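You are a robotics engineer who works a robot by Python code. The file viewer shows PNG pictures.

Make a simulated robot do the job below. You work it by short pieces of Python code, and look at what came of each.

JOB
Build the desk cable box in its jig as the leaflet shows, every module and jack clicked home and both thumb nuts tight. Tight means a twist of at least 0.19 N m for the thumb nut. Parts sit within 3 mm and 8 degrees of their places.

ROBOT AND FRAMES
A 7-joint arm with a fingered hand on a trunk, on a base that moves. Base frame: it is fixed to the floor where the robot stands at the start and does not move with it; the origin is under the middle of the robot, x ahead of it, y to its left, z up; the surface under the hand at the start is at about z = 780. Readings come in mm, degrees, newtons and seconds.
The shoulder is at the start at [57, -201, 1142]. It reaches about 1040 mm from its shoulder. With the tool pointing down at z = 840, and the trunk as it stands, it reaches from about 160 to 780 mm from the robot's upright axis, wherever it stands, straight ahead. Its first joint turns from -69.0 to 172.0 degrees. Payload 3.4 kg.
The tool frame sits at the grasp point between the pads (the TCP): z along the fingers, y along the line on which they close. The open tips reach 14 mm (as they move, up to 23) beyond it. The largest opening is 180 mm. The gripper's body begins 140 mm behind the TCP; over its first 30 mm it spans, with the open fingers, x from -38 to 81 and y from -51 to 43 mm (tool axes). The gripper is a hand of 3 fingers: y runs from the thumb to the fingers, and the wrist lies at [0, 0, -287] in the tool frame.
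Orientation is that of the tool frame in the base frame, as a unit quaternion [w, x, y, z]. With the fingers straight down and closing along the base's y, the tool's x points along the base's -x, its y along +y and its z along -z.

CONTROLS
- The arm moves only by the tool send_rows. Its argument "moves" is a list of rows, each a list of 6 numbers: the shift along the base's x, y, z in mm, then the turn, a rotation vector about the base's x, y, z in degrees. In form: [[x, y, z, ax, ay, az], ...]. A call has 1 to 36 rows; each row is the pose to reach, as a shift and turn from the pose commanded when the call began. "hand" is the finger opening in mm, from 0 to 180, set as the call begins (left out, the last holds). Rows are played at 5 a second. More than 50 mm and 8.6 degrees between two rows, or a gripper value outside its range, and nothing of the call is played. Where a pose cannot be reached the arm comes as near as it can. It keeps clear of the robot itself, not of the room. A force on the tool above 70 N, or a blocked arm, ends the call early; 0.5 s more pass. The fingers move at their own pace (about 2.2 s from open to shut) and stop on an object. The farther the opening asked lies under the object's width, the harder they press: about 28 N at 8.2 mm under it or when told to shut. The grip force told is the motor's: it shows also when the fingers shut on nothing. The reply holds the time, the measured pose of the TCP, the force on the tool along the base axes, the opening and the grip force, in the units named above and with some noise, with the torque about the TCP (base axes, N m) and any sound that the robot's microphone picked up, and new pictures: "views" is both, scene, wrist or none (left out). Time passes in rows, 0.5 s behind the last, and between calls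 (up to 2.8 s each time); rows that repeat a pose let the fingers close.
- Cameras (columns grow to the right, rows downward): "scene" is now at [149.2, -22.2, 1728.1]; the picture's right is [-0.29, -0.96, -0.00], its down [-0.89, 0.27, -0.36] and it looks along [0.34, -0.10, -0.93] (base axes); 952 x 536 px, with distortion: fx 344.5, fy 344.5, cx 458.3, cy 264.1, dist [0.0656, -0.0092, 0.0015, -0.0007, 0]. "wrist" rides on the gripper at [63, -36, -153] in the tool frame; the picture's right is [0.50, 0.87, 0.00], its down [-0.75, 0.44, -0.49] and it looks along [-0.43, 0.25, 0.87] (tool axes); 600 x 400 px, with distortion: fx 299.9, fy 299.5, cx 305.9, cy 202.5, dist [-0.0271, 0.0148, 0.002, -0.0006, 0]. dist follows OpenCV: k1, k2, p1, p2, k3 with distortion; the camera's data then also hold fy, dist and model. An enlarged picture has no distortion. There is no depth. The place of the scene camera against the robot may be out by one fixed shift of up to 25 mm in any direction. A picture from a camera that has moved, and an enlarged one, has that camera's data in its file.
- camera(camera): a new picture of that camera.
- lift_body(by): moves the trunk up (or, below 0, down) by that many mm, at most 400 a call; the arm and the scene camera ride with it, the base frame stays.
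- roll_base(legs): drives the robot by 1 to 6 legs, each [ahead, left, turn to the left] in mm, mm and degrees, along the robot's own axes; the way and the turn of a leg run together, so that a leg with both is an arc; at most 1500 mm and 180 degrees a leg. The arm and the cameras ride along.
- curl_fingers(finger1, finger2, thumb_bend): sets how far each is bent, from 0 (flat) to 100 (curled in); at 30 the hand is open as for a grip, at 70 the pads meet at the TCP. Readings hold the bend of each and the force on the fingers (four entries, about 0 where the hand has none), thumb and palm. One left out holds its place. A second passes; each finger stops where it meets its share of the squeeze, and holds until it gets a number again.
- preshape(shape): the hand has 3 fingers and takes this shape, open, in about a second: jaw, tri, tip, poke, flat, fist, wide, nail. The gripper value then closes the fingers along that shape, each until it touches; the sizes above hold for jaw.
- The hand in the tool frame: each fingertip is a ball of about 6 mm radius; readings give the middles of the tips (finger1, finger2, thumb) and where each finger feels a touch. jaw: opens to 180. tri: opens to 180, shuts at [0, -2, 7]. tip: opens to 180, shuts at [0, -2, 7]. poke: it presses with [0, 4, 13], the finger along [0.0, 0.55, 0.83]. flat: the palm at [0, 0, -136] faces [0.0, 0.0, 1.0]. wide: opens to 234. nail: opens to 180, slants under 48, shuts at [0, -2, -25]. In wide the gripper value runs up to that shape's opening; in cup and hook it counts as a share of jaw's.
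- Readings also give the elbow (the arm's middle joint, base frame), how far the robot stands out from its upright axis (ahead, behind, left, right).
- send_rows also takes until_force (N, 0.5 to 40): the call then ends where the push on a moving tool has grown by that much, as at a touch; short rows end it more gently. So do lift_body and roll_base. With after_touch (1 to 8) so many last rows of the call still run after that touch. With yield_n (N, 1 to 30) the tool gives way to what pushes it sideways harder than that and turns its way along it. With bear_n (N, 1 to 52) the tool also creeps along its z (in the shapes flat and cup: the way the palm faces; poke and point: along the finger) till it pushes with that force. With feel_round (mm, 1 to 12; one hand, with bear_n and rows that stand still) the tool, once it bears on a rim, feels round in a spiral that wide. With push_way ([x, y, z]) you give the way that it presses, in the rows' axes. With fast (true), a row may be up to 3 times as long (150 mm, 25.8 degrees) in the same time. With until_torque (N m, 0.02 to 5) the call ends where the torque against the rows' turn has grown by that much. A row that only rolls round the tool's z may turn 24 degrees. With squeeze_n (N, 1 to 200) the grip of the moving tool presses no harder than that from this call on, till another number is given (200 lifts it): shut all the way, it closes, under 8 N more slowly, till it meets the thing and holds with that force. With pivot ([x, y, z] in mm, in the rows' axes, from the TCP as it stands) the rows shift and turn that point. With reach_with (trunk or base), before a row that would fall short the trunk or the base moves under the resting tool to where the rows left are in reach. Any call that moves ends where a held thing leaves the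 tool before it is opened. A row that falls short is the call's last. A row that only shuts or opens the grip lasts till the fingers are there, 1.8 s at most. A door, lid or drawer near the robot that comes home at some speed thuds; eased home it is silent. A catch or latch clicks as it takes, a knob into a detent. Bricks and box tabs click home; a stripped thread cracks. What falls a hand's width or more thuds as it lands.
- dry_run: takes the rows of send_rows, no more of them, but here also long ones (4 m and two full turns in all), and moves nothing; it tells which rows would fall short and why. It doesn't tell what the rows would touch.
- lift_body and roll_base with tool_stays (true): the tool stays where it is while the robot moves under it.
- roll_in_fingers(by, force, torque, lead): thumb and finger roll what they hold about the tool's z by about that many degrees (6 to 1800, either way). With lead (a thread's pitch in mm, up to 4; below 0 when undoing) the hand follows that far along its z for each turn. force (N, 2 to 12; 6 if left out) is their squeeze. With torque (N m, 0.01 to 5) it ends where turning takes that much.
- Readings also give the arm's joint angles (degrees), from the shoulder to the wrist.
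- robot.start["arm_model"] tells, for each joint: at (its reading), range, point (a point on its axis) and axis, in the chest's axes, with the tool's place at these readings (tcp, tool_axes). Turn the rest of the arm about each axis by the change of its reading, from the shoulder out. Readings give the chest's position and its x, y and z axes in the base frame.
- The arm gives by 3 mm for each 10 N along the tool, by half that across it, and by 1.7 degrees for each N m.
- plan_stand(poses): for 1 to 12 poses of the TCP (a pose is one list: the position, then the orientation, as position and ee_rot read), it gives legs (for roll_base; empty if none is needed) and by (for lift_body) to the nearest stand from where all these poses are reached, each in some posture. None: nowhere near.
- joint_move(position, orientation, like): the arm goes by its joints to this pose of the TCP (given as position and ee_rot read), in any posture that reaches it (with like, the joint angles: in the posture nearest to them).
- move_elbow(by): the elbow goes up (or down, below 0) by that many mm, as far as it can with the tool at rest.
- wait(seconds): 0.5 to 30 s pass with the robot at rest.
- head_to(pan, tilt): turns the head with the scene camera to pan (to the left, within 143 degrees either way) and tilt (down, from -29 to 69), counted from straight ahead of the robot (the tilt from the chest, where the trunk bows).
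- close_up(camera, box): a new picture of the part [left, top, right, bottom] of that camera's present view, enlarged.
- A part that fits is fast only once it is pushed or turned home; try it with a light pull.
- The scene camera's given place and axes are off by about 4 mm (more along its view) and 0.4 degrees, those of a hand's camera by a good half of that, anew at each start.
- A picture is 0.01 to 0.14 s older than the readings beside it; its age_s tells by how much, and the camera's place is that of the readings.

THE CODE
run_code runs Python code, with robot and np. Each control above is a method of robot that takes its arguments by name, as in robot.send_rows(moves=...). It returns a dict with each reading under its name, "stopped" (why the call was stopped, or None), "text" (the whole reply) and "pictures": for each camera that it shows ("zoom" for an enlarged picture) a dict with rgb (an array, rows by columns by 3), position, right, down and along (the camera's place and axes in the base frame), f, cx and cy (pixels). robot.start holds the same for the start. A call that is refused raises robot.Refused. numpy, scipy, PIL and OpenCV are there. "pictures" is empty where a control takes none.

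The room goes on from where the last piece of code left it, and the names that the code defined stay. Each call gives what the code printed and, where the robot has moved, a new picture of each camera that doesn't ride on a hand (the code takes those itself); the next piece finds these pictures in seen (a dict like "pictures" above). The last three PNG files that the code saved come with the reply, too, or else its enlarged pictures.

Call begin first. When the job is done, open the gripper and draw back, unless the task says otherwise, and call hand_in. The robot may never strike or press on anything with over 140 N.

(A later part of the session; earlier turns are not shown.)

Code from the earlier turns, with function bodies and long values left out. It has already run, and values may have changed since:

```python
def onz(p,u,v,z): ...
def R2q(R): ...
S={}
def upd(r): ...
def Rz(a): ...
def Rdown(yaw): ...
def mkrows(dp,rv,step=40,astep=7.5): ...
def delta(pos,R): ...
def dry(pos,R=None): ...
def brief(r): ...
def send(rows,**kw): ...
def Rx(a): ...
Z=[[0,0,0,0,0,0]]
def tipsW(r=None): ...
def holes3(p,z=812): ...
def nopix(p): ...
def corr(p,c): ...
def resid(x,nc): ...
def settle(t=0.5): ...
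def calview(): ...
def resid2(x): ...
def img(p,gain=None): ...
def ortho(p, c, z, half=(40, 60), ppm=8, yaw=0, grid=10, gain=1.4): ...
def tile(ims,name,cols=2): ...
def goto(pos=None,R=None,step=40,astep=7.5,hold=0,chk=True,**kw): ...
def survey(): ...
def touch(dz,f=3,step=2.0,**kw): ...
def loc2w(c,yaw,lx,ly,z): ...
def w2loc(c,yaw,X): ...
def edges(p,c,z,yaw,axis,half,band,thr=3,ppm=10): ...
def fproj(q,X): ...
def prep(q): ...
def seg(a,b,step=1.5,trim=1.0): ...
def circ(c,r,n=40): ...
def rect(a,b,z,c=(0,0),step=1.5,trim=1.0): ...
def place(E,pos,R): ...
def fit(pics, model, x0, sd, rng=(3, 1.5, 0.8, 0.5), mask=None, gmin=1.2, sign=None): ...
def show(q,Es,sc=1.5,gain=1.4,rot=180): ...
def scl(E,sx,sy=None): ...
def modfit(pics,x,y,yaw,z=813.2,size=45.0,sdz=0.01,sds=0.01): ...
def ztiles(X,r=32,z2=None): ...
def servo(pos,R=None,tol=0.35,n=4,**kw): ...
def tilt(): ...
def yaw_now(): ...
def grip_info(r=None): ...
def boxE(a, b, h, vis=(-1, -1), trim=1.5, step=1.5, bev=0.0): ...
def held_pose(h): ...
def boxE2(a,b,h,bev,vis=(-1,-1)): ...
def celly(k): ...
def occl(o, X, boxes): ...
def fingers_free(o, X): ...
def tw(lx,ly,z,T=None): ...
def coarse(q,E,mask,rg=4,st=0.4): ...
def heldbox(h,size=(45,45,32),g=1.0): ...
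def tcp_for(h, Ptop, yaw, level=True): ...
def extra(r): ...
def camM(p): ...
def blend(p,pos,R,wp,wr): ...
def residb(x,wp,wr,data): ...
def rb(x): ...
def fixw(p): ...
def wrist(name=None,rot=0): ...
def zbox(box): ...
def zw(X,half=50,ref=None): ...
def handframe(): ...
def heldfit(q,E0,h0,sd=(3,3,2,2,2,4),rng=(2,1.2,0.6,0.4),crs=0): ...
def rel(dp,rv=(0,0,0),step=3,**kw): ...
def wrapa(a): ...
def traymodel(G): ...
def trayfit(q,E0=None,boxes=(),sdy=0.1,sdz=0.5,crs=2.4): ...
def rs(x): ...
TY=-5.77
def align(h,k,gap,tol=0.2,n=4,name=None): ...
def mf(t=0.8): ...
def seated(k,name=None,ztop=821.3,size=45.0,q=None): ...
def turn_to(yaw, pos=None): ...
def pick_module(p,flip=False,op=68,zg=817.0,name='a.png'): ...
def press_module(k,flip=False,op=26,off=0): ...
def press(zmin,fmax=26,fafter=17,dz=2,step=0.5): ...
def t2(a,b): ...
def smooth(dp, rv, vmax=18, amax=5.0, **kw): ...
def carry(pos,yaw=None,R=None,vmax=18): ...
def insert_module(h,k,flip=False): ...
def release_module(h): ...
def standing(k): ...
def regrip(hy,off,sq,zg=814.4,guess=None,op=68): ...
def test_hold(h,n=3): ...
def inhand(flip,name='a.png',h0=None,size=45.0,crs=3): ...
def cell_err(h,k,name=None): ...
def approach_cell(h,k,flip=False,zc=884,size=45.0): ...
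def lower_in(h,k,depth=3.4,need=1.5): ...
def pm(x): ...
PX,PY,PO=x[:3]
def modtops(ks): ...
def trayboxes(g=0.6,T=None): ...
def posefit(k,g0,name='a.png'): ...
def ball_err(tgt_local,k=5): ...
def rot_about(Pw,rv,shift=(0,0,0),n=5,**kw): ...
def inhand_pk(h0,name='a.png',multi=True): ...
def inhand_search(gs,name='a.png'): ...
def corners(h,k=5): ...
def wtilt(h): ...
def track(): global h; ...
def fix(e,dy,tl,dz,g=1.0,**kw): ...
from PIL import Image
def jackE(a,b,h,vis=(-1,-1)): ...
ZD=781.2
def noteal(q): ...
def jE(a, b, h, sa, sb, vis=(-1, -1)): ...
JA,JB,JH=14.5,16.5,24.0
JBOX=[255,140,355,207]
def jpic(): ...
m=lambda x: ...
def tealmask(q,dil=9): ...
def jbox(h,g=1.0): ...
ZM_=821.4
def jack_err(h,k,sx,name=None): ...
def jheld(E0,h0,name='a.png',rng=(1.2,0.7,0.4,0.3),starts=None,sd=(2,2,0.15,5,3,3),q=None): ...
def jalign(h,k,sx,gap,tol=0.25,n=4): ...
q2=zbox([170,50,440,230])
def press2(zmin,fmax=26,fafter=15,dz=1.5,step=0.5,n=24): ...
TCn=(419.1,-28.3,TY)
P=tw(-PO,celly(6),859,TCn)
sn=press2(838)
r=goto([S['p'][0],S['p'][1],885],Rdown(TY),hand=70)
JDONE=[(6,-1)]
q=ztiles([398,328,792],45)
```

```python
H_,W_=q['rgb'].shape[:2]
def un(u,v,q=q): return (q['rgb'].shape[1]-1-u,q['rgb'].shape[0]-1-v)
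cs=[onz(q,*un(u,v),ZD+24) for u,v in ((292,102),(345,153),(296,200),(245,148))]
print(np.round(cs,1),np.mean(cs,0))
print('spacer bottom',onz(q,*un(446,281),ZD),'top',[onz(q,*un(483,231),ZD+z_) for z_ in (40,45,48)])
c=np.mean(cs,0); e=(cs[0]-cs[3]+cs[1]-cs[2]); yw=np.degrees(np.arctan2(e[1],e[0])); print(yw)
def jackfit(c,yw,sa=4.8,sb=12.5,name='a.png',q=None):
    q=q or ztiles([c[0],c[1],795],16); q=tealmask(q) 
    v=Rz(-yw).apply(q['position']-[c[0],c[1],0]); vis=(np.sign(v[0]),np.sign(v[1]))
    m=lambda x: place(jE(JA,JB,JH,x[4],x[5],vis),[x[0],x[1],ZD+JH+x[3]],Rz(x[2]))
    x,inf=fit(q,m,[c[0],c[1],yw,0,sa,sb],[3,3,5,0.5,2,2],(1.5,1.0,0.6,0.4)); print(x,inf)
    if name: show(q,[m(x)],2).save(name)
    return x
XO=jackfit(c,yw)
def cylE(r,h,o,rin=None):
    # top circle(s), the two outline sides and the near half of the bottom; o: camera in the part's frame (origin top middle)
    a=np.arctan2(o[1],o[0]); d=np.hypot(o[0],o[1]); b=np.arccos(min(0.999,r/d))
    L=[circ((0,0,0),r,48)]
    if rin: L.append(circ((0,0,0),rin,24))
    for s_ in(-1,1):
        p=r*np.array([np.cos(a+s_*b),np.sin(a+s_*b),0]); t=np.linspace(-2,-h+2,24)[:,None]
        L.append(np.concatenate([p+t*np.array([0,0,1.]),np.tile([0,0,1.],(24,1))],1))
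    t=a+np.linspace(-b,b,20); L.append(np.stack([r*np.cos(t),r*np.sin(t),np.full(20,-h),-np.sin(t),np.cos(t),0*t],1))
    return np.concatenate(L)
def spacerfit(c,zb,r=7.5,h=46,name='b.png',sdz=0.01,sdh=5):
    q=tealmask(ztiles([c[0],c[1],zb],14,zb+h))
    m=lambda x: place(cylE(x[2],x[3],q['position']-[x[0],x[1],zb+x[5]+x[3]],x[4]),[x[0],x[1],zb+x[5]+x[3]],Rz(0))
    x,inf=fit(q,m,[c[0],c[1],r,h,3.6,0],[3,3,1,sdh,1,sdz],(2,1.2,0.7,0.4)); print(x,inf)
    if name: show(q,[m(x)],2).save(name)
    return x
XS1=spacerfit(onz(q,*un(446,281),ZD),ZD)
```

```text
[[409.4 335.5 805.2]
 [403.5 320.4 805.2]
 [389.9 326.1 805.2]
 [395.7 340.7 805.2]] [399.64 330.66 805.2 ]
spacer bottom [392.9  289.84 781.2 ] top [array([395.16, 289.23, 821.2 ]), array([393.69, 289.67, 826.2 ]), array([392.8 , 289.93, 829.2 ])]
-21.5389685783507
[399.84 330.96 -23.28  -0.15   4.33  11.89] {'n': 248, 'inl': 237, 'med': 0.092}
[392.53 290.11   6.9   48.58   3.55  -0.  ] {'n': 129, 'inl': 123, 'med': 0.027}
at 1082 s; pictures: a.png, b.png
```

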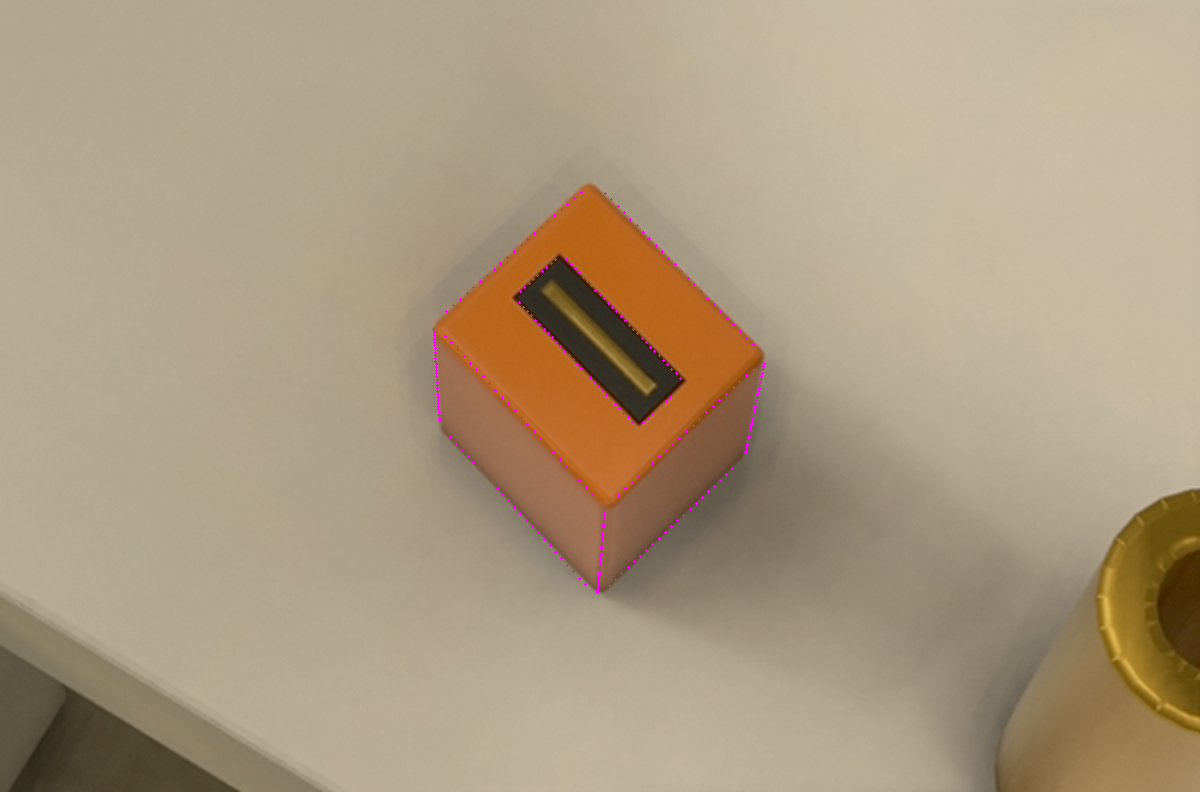

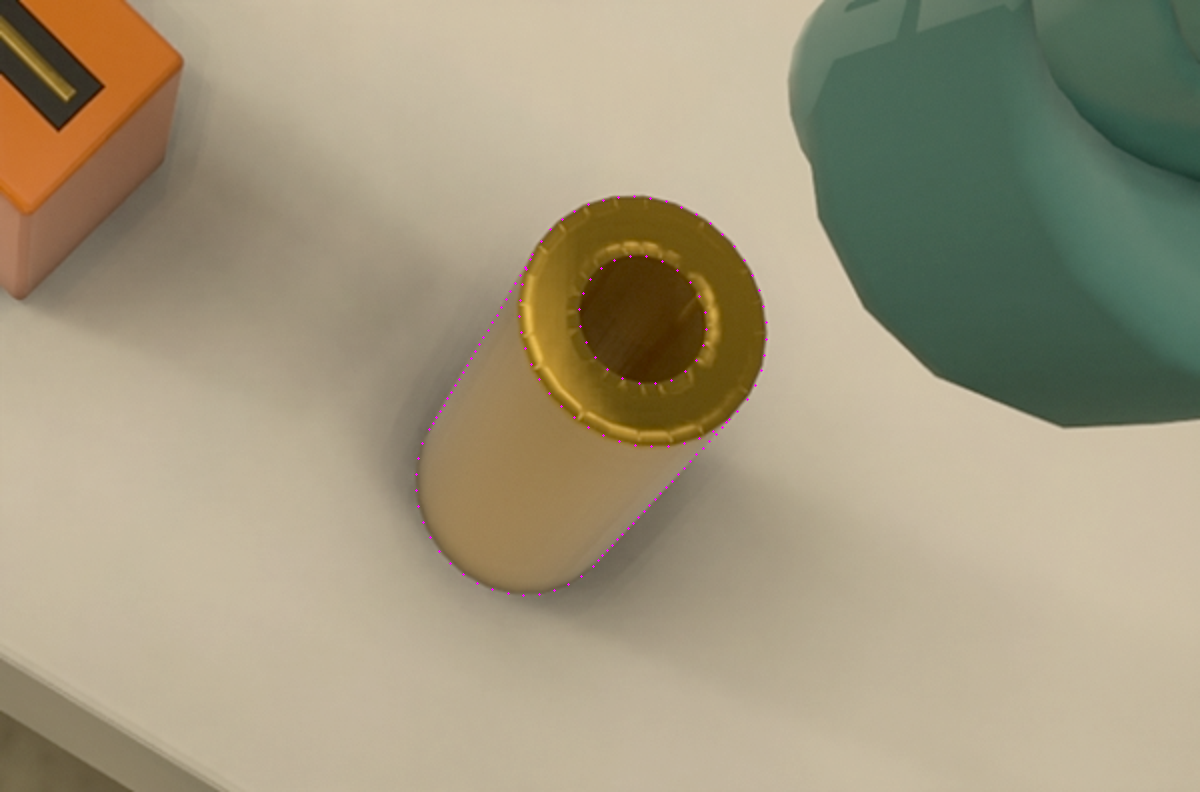

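```python
JD=[JA,JB]
def jbox(h,g=1.0):
    c,R=held_pose(h); return (c+R.apply([0,0,-JH/2]),R,(JD[0]/2+g,JD[1]/2+g,JH/2+g))
def jack_err(h,k,sx,name=None):
    settle(0.7); q=zbox([170,50,440,230])
    bx=[jbox(h,2)]+[(tw(s_*PO,celly(k_),ZM_),Rz(TY),(9,10,11)) for k_,s_ in JDONE]
    t,info,Et=trayfit(q,boxes=bx,sdy=0.3,sdz=0.3)
    c,R=held_pose(h); bot=c+R.apply([0,0,-JH]); tgt=tw(sx*PO,celly(k),0,t)
    ex=R.apply([1,0,0]); ya=np.degrees(np.arctan2(ex[1],ex[0])); dy=(t[2]-ya+45)%90-45
    ez=R.apply([0,0,1]); tl=np.degrees(np.cross(ez,[0,0,1])); gap=bot[2]-ZM_-t[3]
    print('err',(tgt-bot)[:2],'dyaw %.2f'%dy,'tilt',tl[:2],'gap %.1f'%gap,'tray',t,info['inl'],info['n'])
    if name: show(q,[Et,place(jackE(JD[0],JD[1],JH),c,R)],2,1.7).save(name)
    return (tgt-bot)[:2],dy,tl,gap
hy=XO[2]+90
P=loc2w(XO[:2],hy,0,-3.5,880)
r=send(Z*3,hand=34)
print(dry(P,Rdown(hy))); print(dry([P[0],P[1],806],Rdown(hy)))
turn_to(hy,P); servo([P[0],P[1],850],Rdown(hy)); 
q0=wrist('w.png',180); XO2=jackfit(XO[:2],XO[2],XO[4],XO[5]); print(S['r']['elbow'] if 'elbow' in S['r'] else '')
```

```text
every row is in reach
every row is in reach
[399.87 330.85 -21.22   0.05   4.32  11.89] {'n': 247, 'inl': 240, 'med': 0.072}
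[313.1, -32.8, 1157.9]
at 1091 s; pictures: scene, w.png, a.png
```

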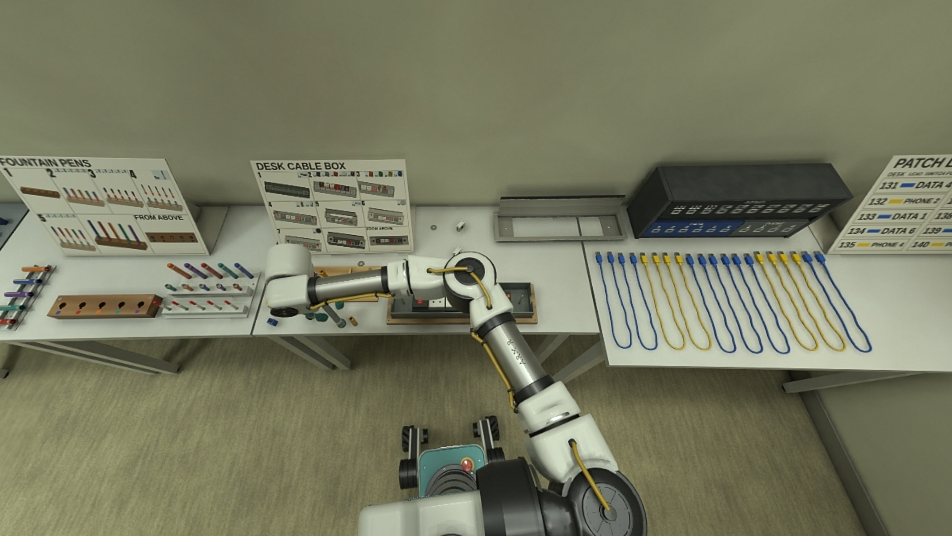

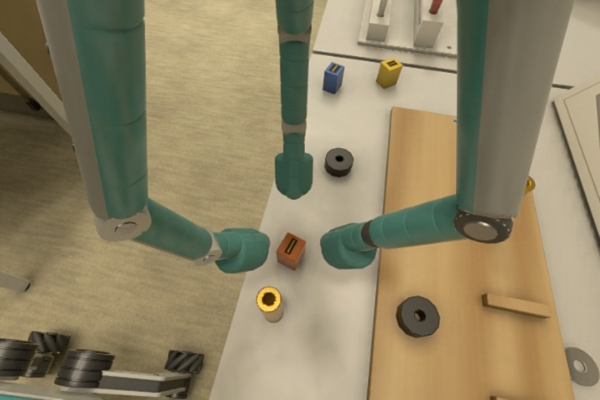

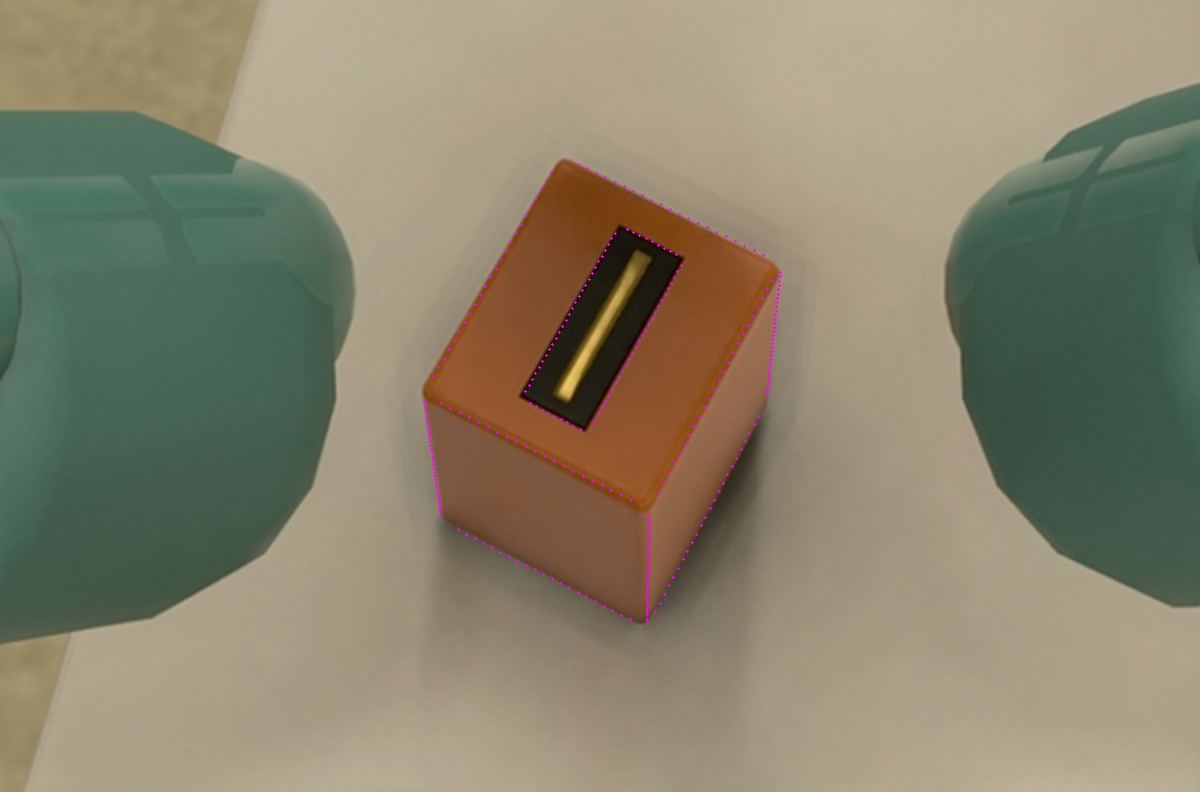

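```python
def jgrip(c,hy,off=3.5,z=806.2,sq=6):
    P=loc2w(c,hy,0,-off,z)
    servo([P[0],P[1],S['p'][2]],Rdown(hy),n=2)
    r=goto([P[0],P[1],z+12],Rdown(hy),step=8,until_force=2.5)
    if r['stopped']: raise RuntimeError('touch')
    servo([P[0],P[1],z+12],Rdown(hy),n=2)
    r=goto(P,Rdown(hy),step=4,until_force=2.5)
    if r['stopped']: raise RuntimeError('touch')
    servo(P,Rdown(hy),until_force=3,n=3); S['yaw']=hy
    print(brief(S['r']))
    r=send(Z*12,hand=0,squeeze_n=sq); extra(r); settle(0.5); print(grip_info())
jgrip(XO2[:2],68.5)
JD=[JB,JA]; EJ=jE(JB,JA,JH,XO2[5],XO2[4])
smooth([0,0,12],[0,0,0],6); print(grip_info())
h,q=jheld(EJ,[0,4.5,-0.4,0,0,0],starts=[np.array([dx,dy,0,rx,0,0]) for dx in(-0.7,0.3) for dy,rx in ((0,0),(0.7,-4),(1.2,0),(-0.7,0))]); wrist('w.png',180);
```

```text
t=1103.8 pos=[403.3 327.9 807.6] F=[-0.5, 0.2, -1.0] T=[0.01, -0.01, 0.01] w=32.5 g=0.0 stop=None
w=10.2 g=6.4 ff=[6.5, 6.6, 0.0, 0.2] tips=[[11.1, 5.8, 8.3], [-12.8, 7.6, 7.7], [-0.8, -9.4, 7.6]] touch=[[8.2, 5.7, 7.7], [-8.9, 7.0, 7.8], [-0.4, -3.8, 7.2]] F=[0.09, -0.02, 0.15]
w=10.7 g=6.1 ff=[7.0, 7.0, 0.0, 0.0] tips=[[12.5, 7.2, 7.7], [-12.8, 7.6, 7.7], [0.1, -8.7, 5.9]] touch=[[7.3, 6.6, 8.0], [-8.8, 7.2, 7.2], [-0.4, -4.1, 6.8]] F=[0.2, 0.0, -0.4]
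held [ 0.36  3.75 -1.55 -1.24 -0.74 -0.03] {'n': 143, 'inl': 143, 'med': 0.028}
at 1110 s; pictures: scene, a.png, w.png
```

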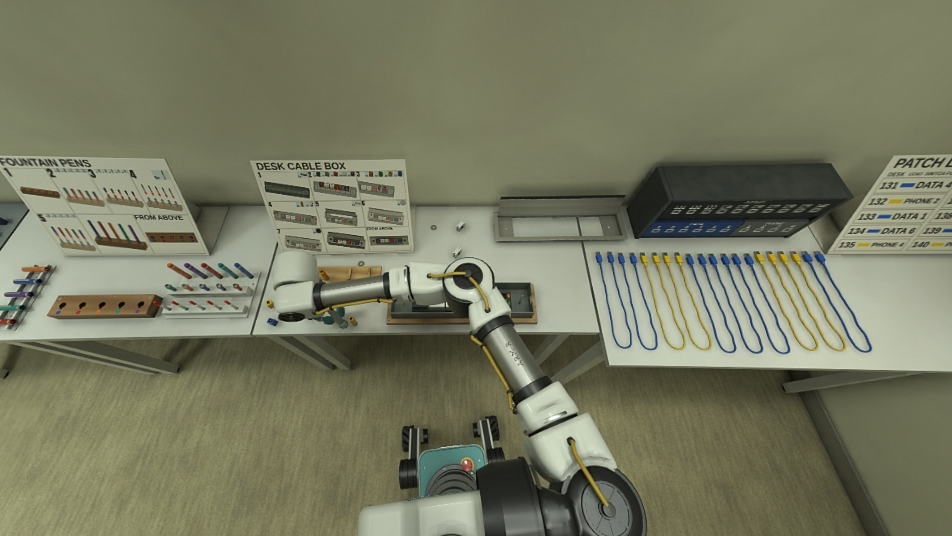

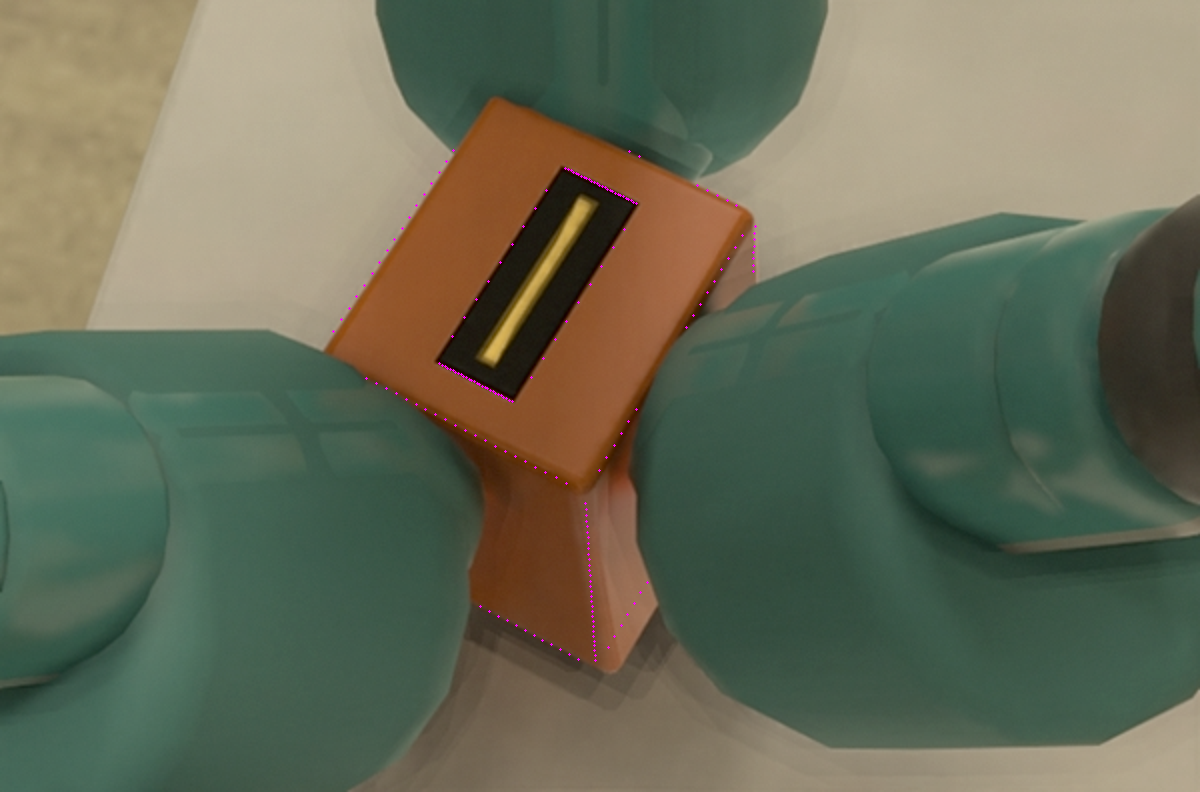

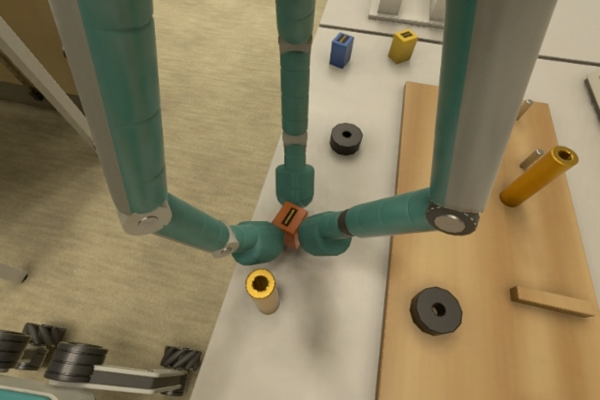

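```python
smooth([0,0,65],[0,0,0],10); print(grip_info())
settle(0.6); q=tealmask(zbox(JBOX))
for rx in (-7,-4.5,-2,1):
    hh,_=jheld(EJ,[0.3,3.8,-1.6,rx,-0.7,0],None,q=q,rng=(0.8,0.5,0.3))
h,q=jheld(EJ,[0.3,3.8,-1.6,-4.5,-0.7,0],'a.png',q=q,rng=(0.8,0.5,0.3))
```

```text
w=10.5 g=6.1 ff=[8.0, 7.6, 0.0, 0.0] tips=[[12.5, 7.2, 7.7], [-12.8, 7.6, 7.7], [-0.4, -8.9, 6.6]] touch=[[8.5, 7.1, 7.5], [-8.8, 6.6, 8.1], [-0.3, -4.6, 6.9]] F=[0.2, 0.1, -0.7]
held [ 0.48  3.5  -1.6  -3.56 -0.09  0.95] {'n': 167, 'inl': 167, 'med': 0.033}
held [ 0.48  3.5  -1.59 -3.51 -0.05  1.01] {'n': 172, 'inl': 172, 'med': 0.03}
held [ 0.48  3.49 -1.6  -3.36 -0.06  1.07] {'n': 167, 'inl': 165, 'med': 0.028}
held [ 0.49  3.44 -1.58  0.53 -0.41 -0.71] {'n': 150, 'inl': 150, 'med': 0.055}
held [ 0.48  3.5  -1.59 -3.51 -0.05  1.01] {'n': 172, 'inl': 172, 'med': 0.03}
at 1113 s; pictures: scene, a.png
```

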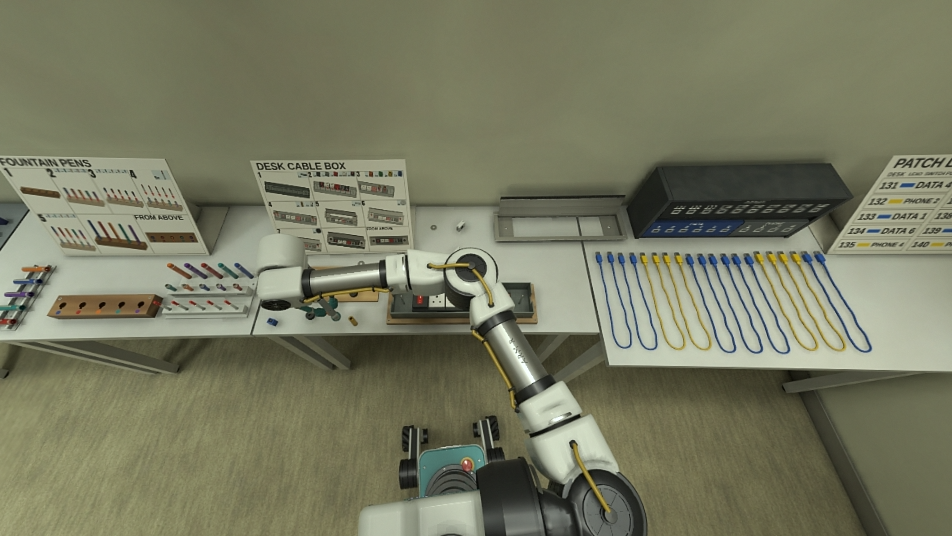

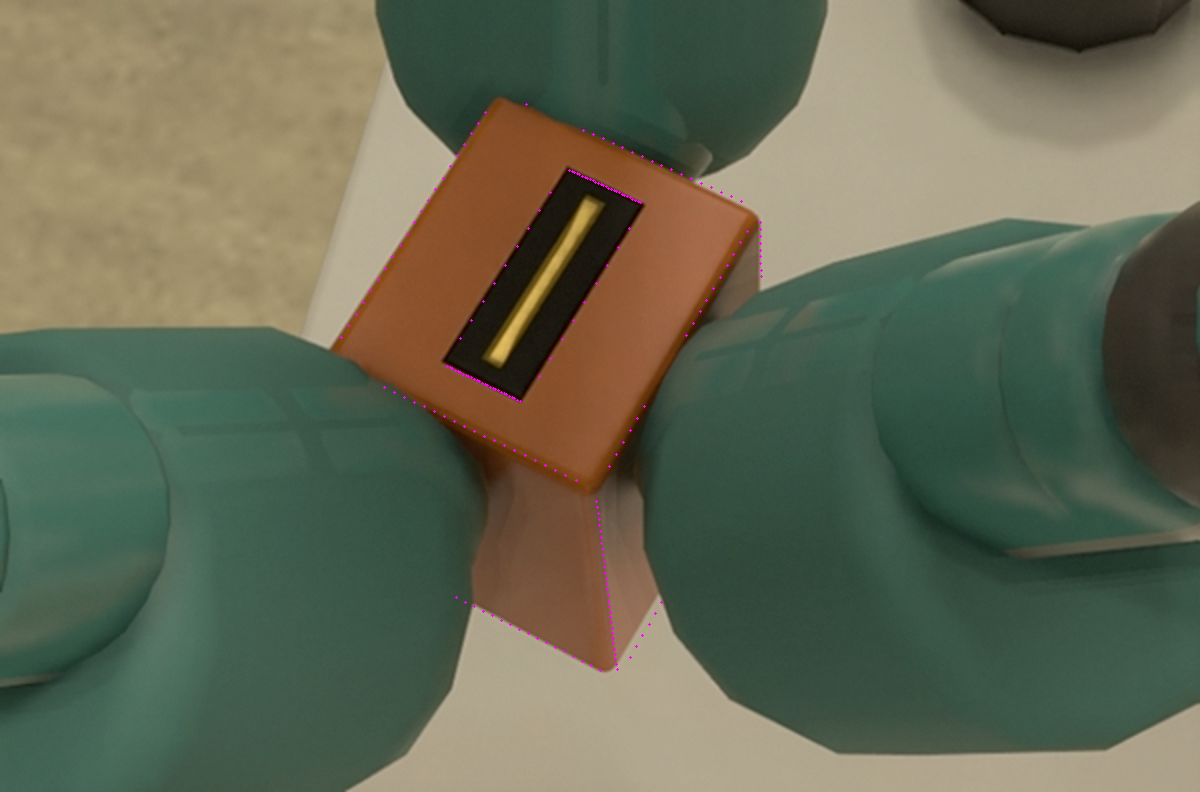

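```python
h[3]=-2.8
P,R=tcp_for(h,tw(PO,celly(6),895,TCn),TY+90)
carry([S['p'][0],S['p'][1],897]); carry(P,TY+90,R); print(grip_info())
P,R=tcp_for(h,tw(PO,celly(6),ZM_+JH+14,TCn),TY+90); smooth(*delta(P,R),8,until_force=3)
h,q=jheld(EJ,h,None,rng=(0.8,0.5,0.3))
jalign(h,6,1,2.0)
h,q=jheld(EJ,h,'b.png',rng=(0.8,0.5,0.3)); jack_err(h,6,1,'a.png'); print(S['bp'],S['p'])
```

```text
w=10.7 g=6.5 ff=[8.0, 7.9, 0.0, 0.0] tips=[[12.5, 7.2, 7.7], [-12.9, 6.4, 7.4], [-0.4, -8.9, 6.6]] touch=[[7.6, 6.8, 7.4], [-8.9, 7.3, 7.9], [0.2, -3.8, 7.3]] F=[-0.2, 0.5, 0.2]
held [ 0.19  3.43 -1.3  -4.14 -0.51  0.77] {'n': 157, 'inl': 157, 'med': 0.024}
err [-0.43  0.93] dyaw 0.27 tilt [-0.41  1.4 ] gap 14.3 tray [418.88 -27.72  -5.87   0.97] 183 304
err [ 0.04 -0.66] dyaw 0.27 tilt [-0.19  0.3 ] gap 1.4 tray [419.04 -28.73  -5.95   0.02] 155 234
err [0.09 0.22] dyaw 0.28 tilt [-0.11  0.16] gap 0.9 tray [417.85 -29.03  -5.96   0.46] 154 237
err [-0.02  0.07] dyaw 0.28 tilt [-0.06  0.2 ] gap 2.8 tray [419.09 -28.63  -5.94  -0.84] 153 239
held [ 0.12  3.41 -1.13 -4.04 -0.51  0.94] {'n': 159, 'inl': 159, 'med': 0.027}
err [-0.07 -0.8 ] dyaw 0.11 tilt [-0.07  0.1 ] gap 2.8 tray [419.   -29.56  -5.94  -0.83] 162 241
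[ 421.21 -152.36  848.29] [ 421.4 -152.2  848.2]
at 1134 s; pictures: scene, b.png, a.png
```

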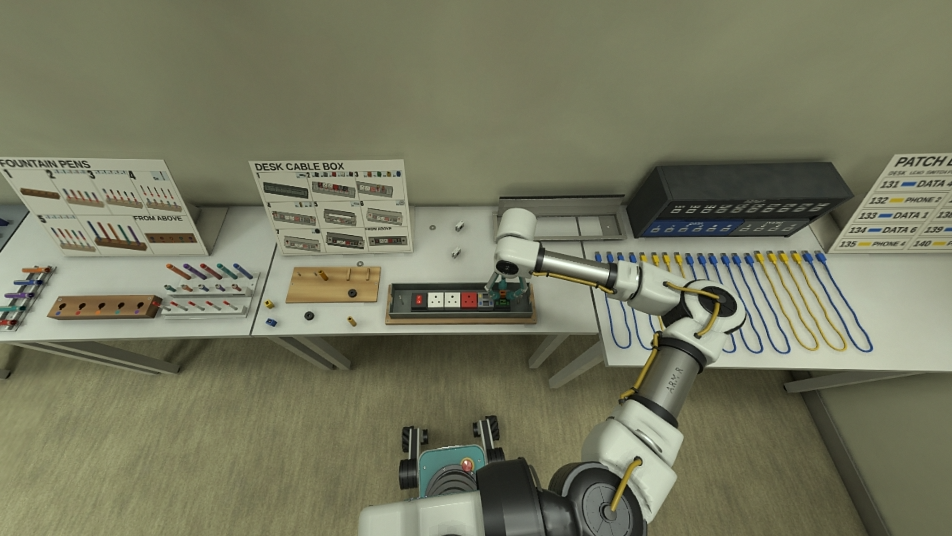

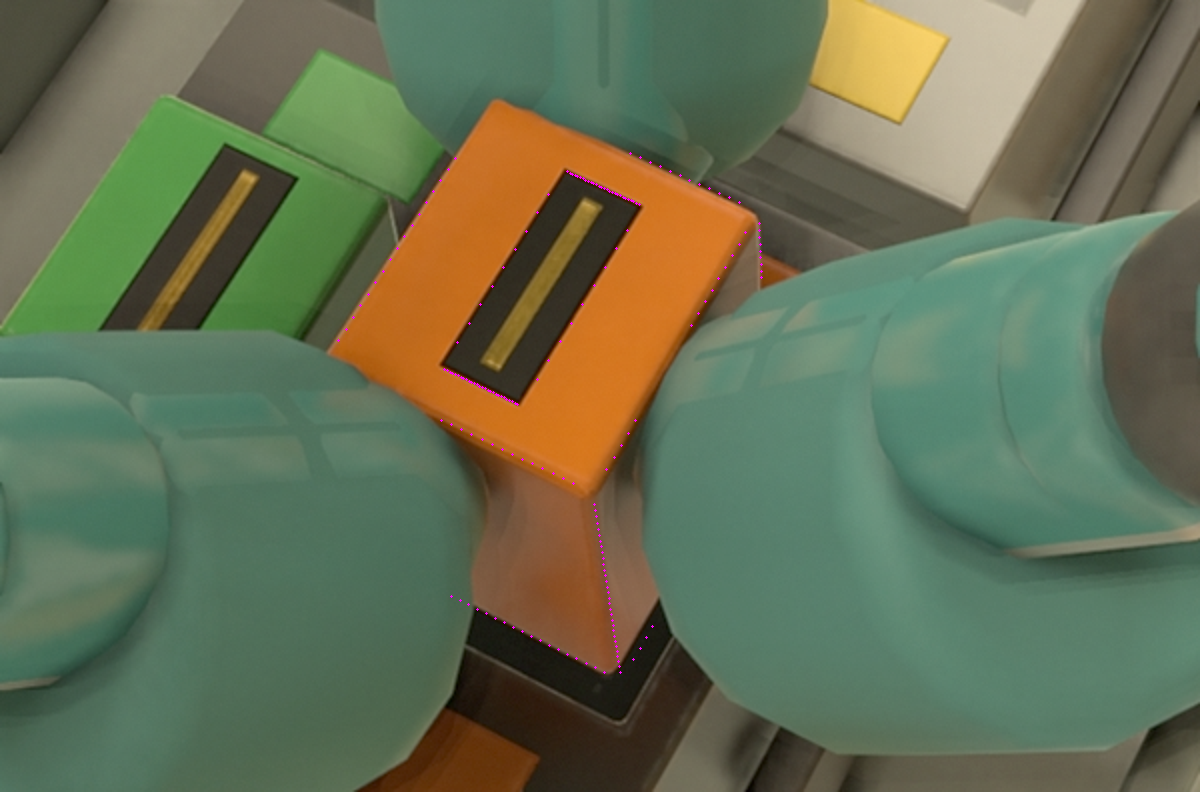

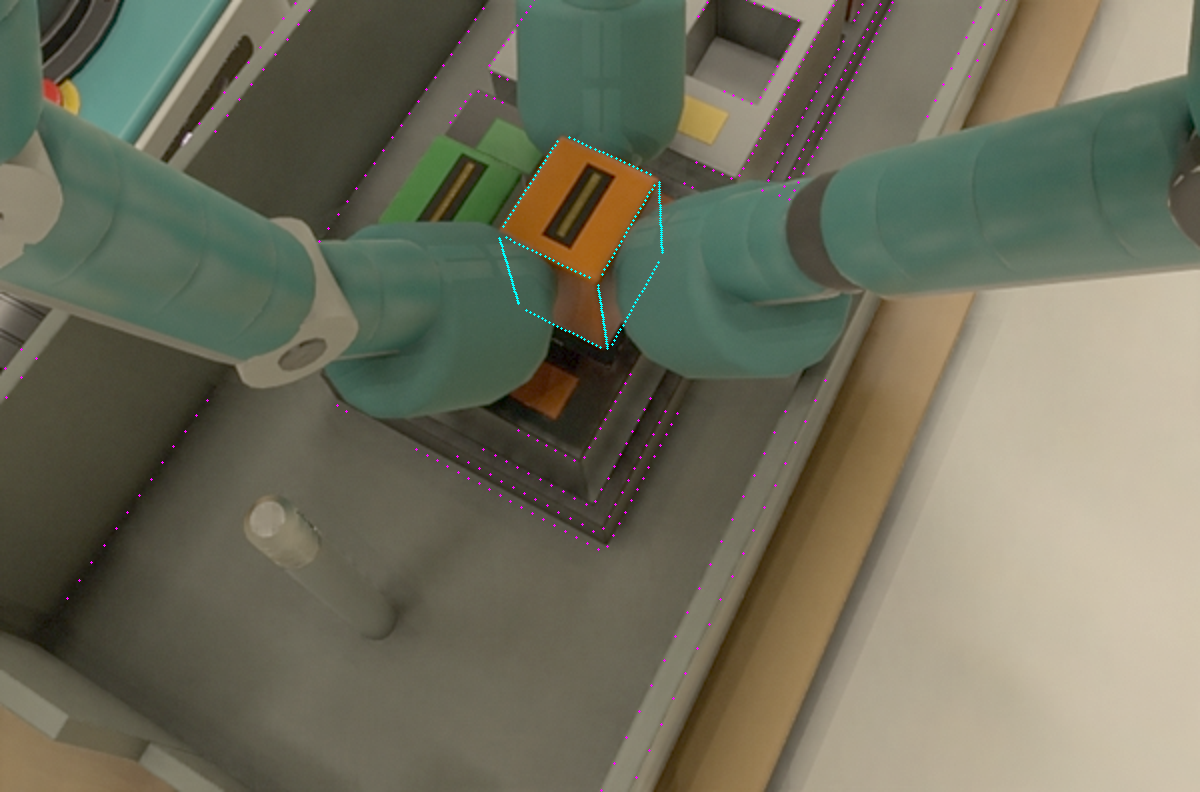

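```python
d=np.array([0.2,-0.6])
rows=[[d[0],d[1],0,0,0,0]]*2+[[d[0],d[1],-0.6*i,0,0,0] for i in range(1,16)]
r=send(rows,until_force=3); extra(r); print(brief(r))
f,_=mf(); print(f,grip_info())
q=jpic(); img(q,1.5).rotate(180).resize((1200,792),Image.BICUBIC).save('b.png')
```

```text
! stopped in row 17: the force on the tool changed by as much as was asked; the commanded pose now lies on the row's line, as far along as the tool got
t=1138.2 pos=[ 421.4 -152.6  841.5] F=[-0.2, -0.6, 1.7] T=[0.02, 0.02, -0.01] w=10.8 g=5.7 stop=stopped in row 17: the force on the tool changed by as much as was asked; the commanded pose now lies on the row's line, as far along as the tool got
[-0.16 -0.47  1.35] w=10.8 g=6.5 ff=[8.2, 7.9, 0.0, 0.0] tips=[[11.1, 6.2, 8.1], [-12.9, 6.4, 7.4], [-0.4, -8.9, 6.6]] touch=[[8.0, 6.9, 8.2], [-9.0, 7.2, 8.0], [-0.6, -4.7, 6.1]] F=[-0.16, -0.47, 1.35]
at 1140 s; pictures: scene, b.png
```

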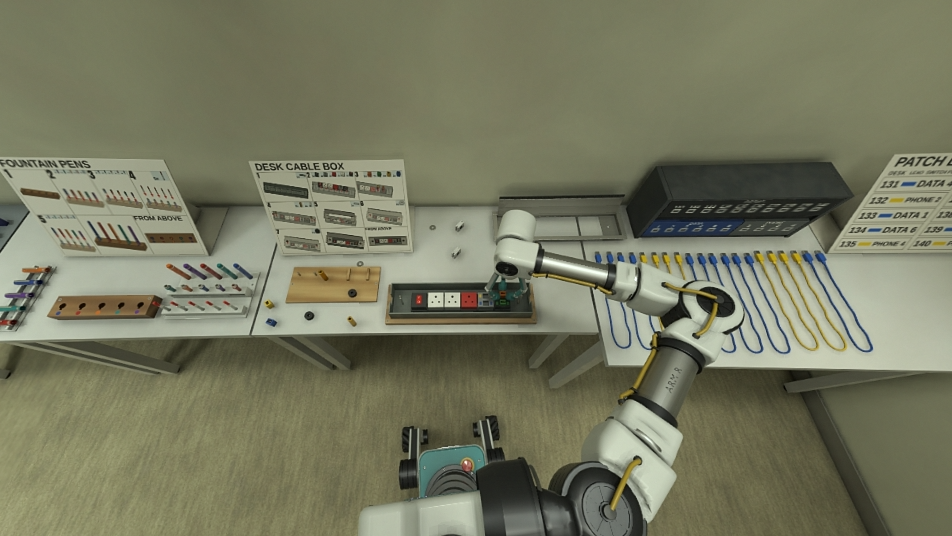

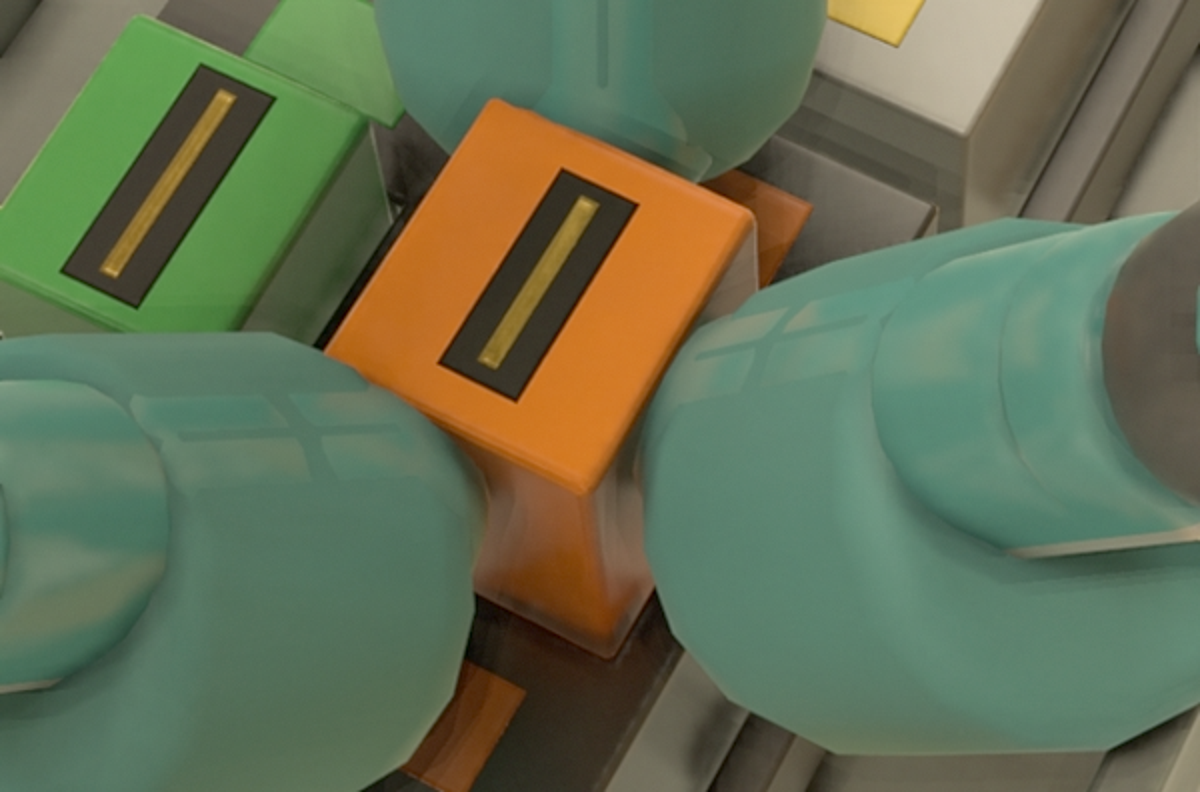

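```python
def jfinish(k,sx,hy,zmin=838.0):
    press2(zmin,fmax=5.5,fafter=5,dz=1.5,step=0.4,n=7)
    rel([0,0,1.5],step=1)
    r=send(Z*5,hand=24,squeeze_n=200); extra(r); print(grip_info())
    rel([0,0,862-S['p'][2]],step=5); q=jpic(); img(q,1.5).rotate(180).save('a.png')
def jpress(k,sx,hy):
    r=send(Z*6,hand=3); 
    P=tw(sx*PO,celly(k),859,TCn); servo(P,Rdown(hy),tol=0.5,n=3)
    r=touch(-14,f=2.5,step=1.5); print(brief(r))
    sn=press2(840); print(sn,grip_info())
    rel([0,0,8],step=2); r=goto([S['p'][0],S['p'][1],885],Rdown(hy),hand=70); settle(0.8)
    q=ztiles(tw(0,celly(k),826),36); img(q,1.6).rotate(180).save('b.png'); return sn
jfinish(6,1,TY+90)
```

```text
z 841.3 [-0.26 -0.64  2.51] [] 
  z 840.5 [-0.4  -0.64  2.28] [] 
  z 838.2 [-0.19 -0.59  4.17] [] 
  z 838.7 [ 0.03 -0.64  5.1 ] [] 
  z 836.7 [-0.72 -0.46  6.41] [] 
w=24.9 g=0.0 ff=[0.1, 0.0, 0.0, 0.0] tips=[[16.6, 8.8, 7.4], [-15.4, 9.2, 7.1], [0.3, -18.0, 6.9]] touch=[None, None, [-0.2, -29.4, -2.4]] F=[-0.36, -0.01, 0.49]
at 1152 s; pictures: scene, a.png
```

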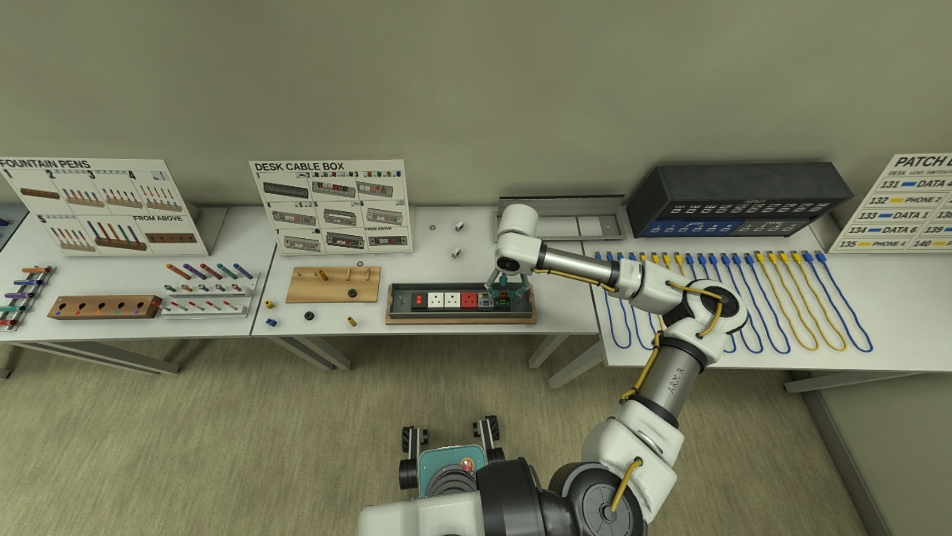

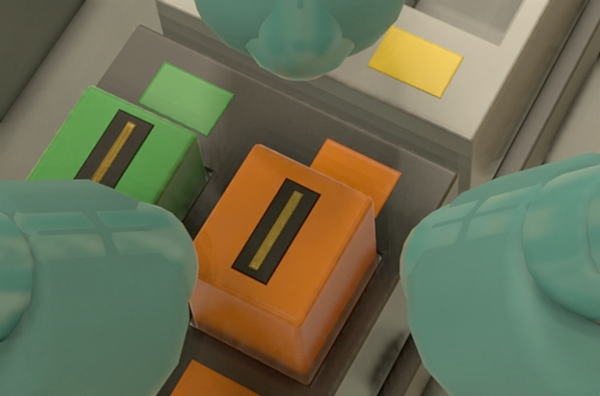

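```python
jpress(6,1,TY+90); JDONE.append((6,1))
print(robot.plan_stand(poses=[[450,560,806]+list(R2q(Rdown(0))),[400,530,806]+list(R2q(Rdown(0))),[410,-100,835]+list(R2q(Rdown(TY)))])['text'])
```

```text
! stopped in row 8: the force on the tool changed by as much as was asked; the commanded pose now lies on the row's line, as far along as the tool got
t=1160.4 pos=[ 419.9 -152.6  850.1] F=[0.4, -0.3, 1.4] T=[-0.02, 0.01, 0.02] w=0.1 g=27.8 stop=stopped in row 8: the force on the tool changed by as much as was asked; the commanded pose now lies on the row's line, as far along as the tool got
  z 850.0 [-0.31 -0.78  3.36] [] 
  z 849.7 [ 0.41 -1.03  5.02] [] 
  z 849.8 [ 0.21 -1.95  7.31] [] 
  z 846.1 [-0.5  -0.53  5.06] [] 
  z 845.8 [-1.79 -1.39  7.31] [] 
  z 845.4 [-2.07 -1.01  8.91] [] 
  z 845.0 [-3.24 -1.5  10.87] [] 
  z 843.2 [-2.26 -1.15  7.63] ['heard: snap'] 
  z 841.0 [-2.04 -1.64  8.69] [] 
  z 840.3 [-3.54 -1.55 11.6 ] [] 
  z 840.0 [-3.21 -1.31 13.66] [] 
  z 841.1 [-3.8  -1.76 15.43] [] 
True w=0.1 g=27.9 ff=[0.1, 0.1, 0.0, 0.1] tips=[[-16.8, 4.2, 0.7], [-1.0, -10.7, 4.1], [0.2, 8.3, 3.2]] touch=None F=[-3.8, -1.76, 15.43]
legs: [[150.0, 225.0, 0.0]]
by: 0.0
at 1181 s; pictures: scene, b.png
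```

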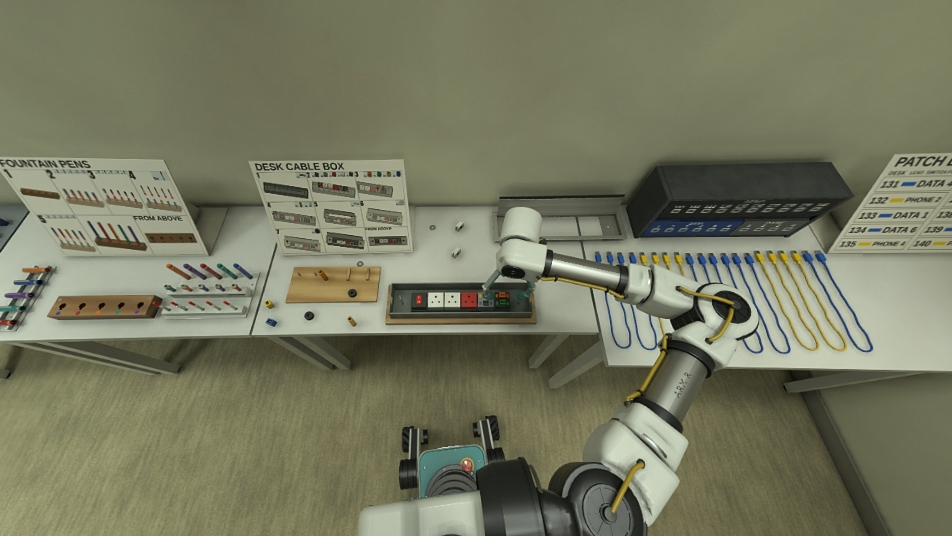

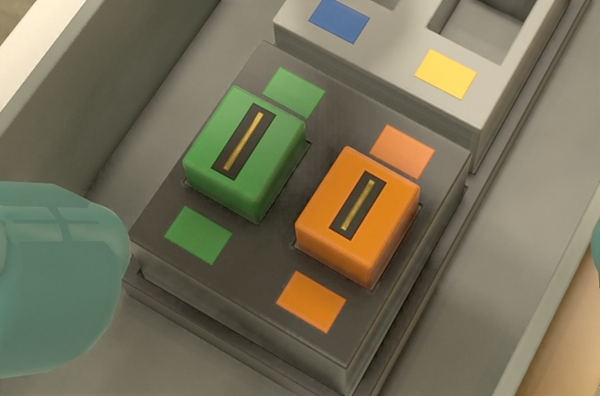

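```python
def jack_heights(k,sl):
    settle(0.5); q=zbox([170,50,440,230])
    bx=[(tw(s_*PO,celly(k_),ZM_),Rz(TY),(9,10,11)) for k_,s_ in JDONE]
    t,info,Et=trayfit(q,boxes=bx,sdy=0.3,sdz=0.05)
    qq=tealmask(ztiles(tw(0,celly(k),826),30)); Es=[]
    for sx,(sa,sb) in sl.items():
        E0=np.concatenate([rect(sa,sb,0,step=0.5,trim=0.5),rect(JA-0.3,JB-0.3,0,step=0.7)])
        c=tw(sx*PO,celly(k),0,t); m=lambda x: place(E0,c+x[:3],Rz(t[2]+x[3])); best=None
        for z_ in (829,831,833,835):
            x,inf=fit(qq,m,np.array([0,0,z_,0.]),[0.2,0.2,3,1],(0.8,0.5,0.3))
            if best is None or inf['inl']>best[1]['inl']: best=(x,inf)
        print(k,sx,best); Es.append(m(best[0]))
    show(qq,Es,2).save('a.png')
jack_heights(6,{-1:(4.8,13.9),1:(4.32,11.9)})
turn_to(TY,[430,-100,960])
r=upd(robot.roll_base(legs=[[0,300,0]])); print(r['text'][:900]); settle()
```

```text
6 -1 (array([  1.13,  -1.24, 834.56,   0.49]), {'n': 137, 'inl': 135, 'med': 0.029})
6 1 (array([  0.83,  -2.39, 837.29,  -1.16]), {'n': 127, 'inl': 119, 'med': 0.048})
time_s: 1187.6
position: [430.1, 182.0, 958.4]
ee_rot: [-0.003, 0.051, 0.999, 0.004]
force: [0.7, -0.6, 0.7]
torque: [0.14, -0.01, 0.0]
gripper_width: 69.9
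grasp_force: 0.1
shape: jaw
bend: [54.0, 54.0, 54.0]
finger forces: [0.1, 0.0, 0.0, 0.0, 0.1, 0.0]
fingertips: [[36.2, 21.3, 8.4], [-36.0, 20.9, 7.4], [0.4, -40.9, 6.9]]
joint angles: [102.5, 45.8, -85.6, 119.4, 99.0, -95.9, -10.3]
elbow: [235.4, -115.7, 1206.3]
trunk travel left (down, up): [-278.0, 265.0]
robot x, y, heading: [-101.4, 339.1, -0.4]
stands out: [607.0, 292.0, 265.0, 542.0]
chest position: [-65.0, 323.2, 1172.2]
chest axes: [[0.9953, -0.0034, -0.0964], [0.0047, 0.9999, 0.0136], [0.0964, -0.014, 0.9952]]
head pan, tilt: [-6.0, 62.1]
at 1188 s; pictures: scene, a.png
```

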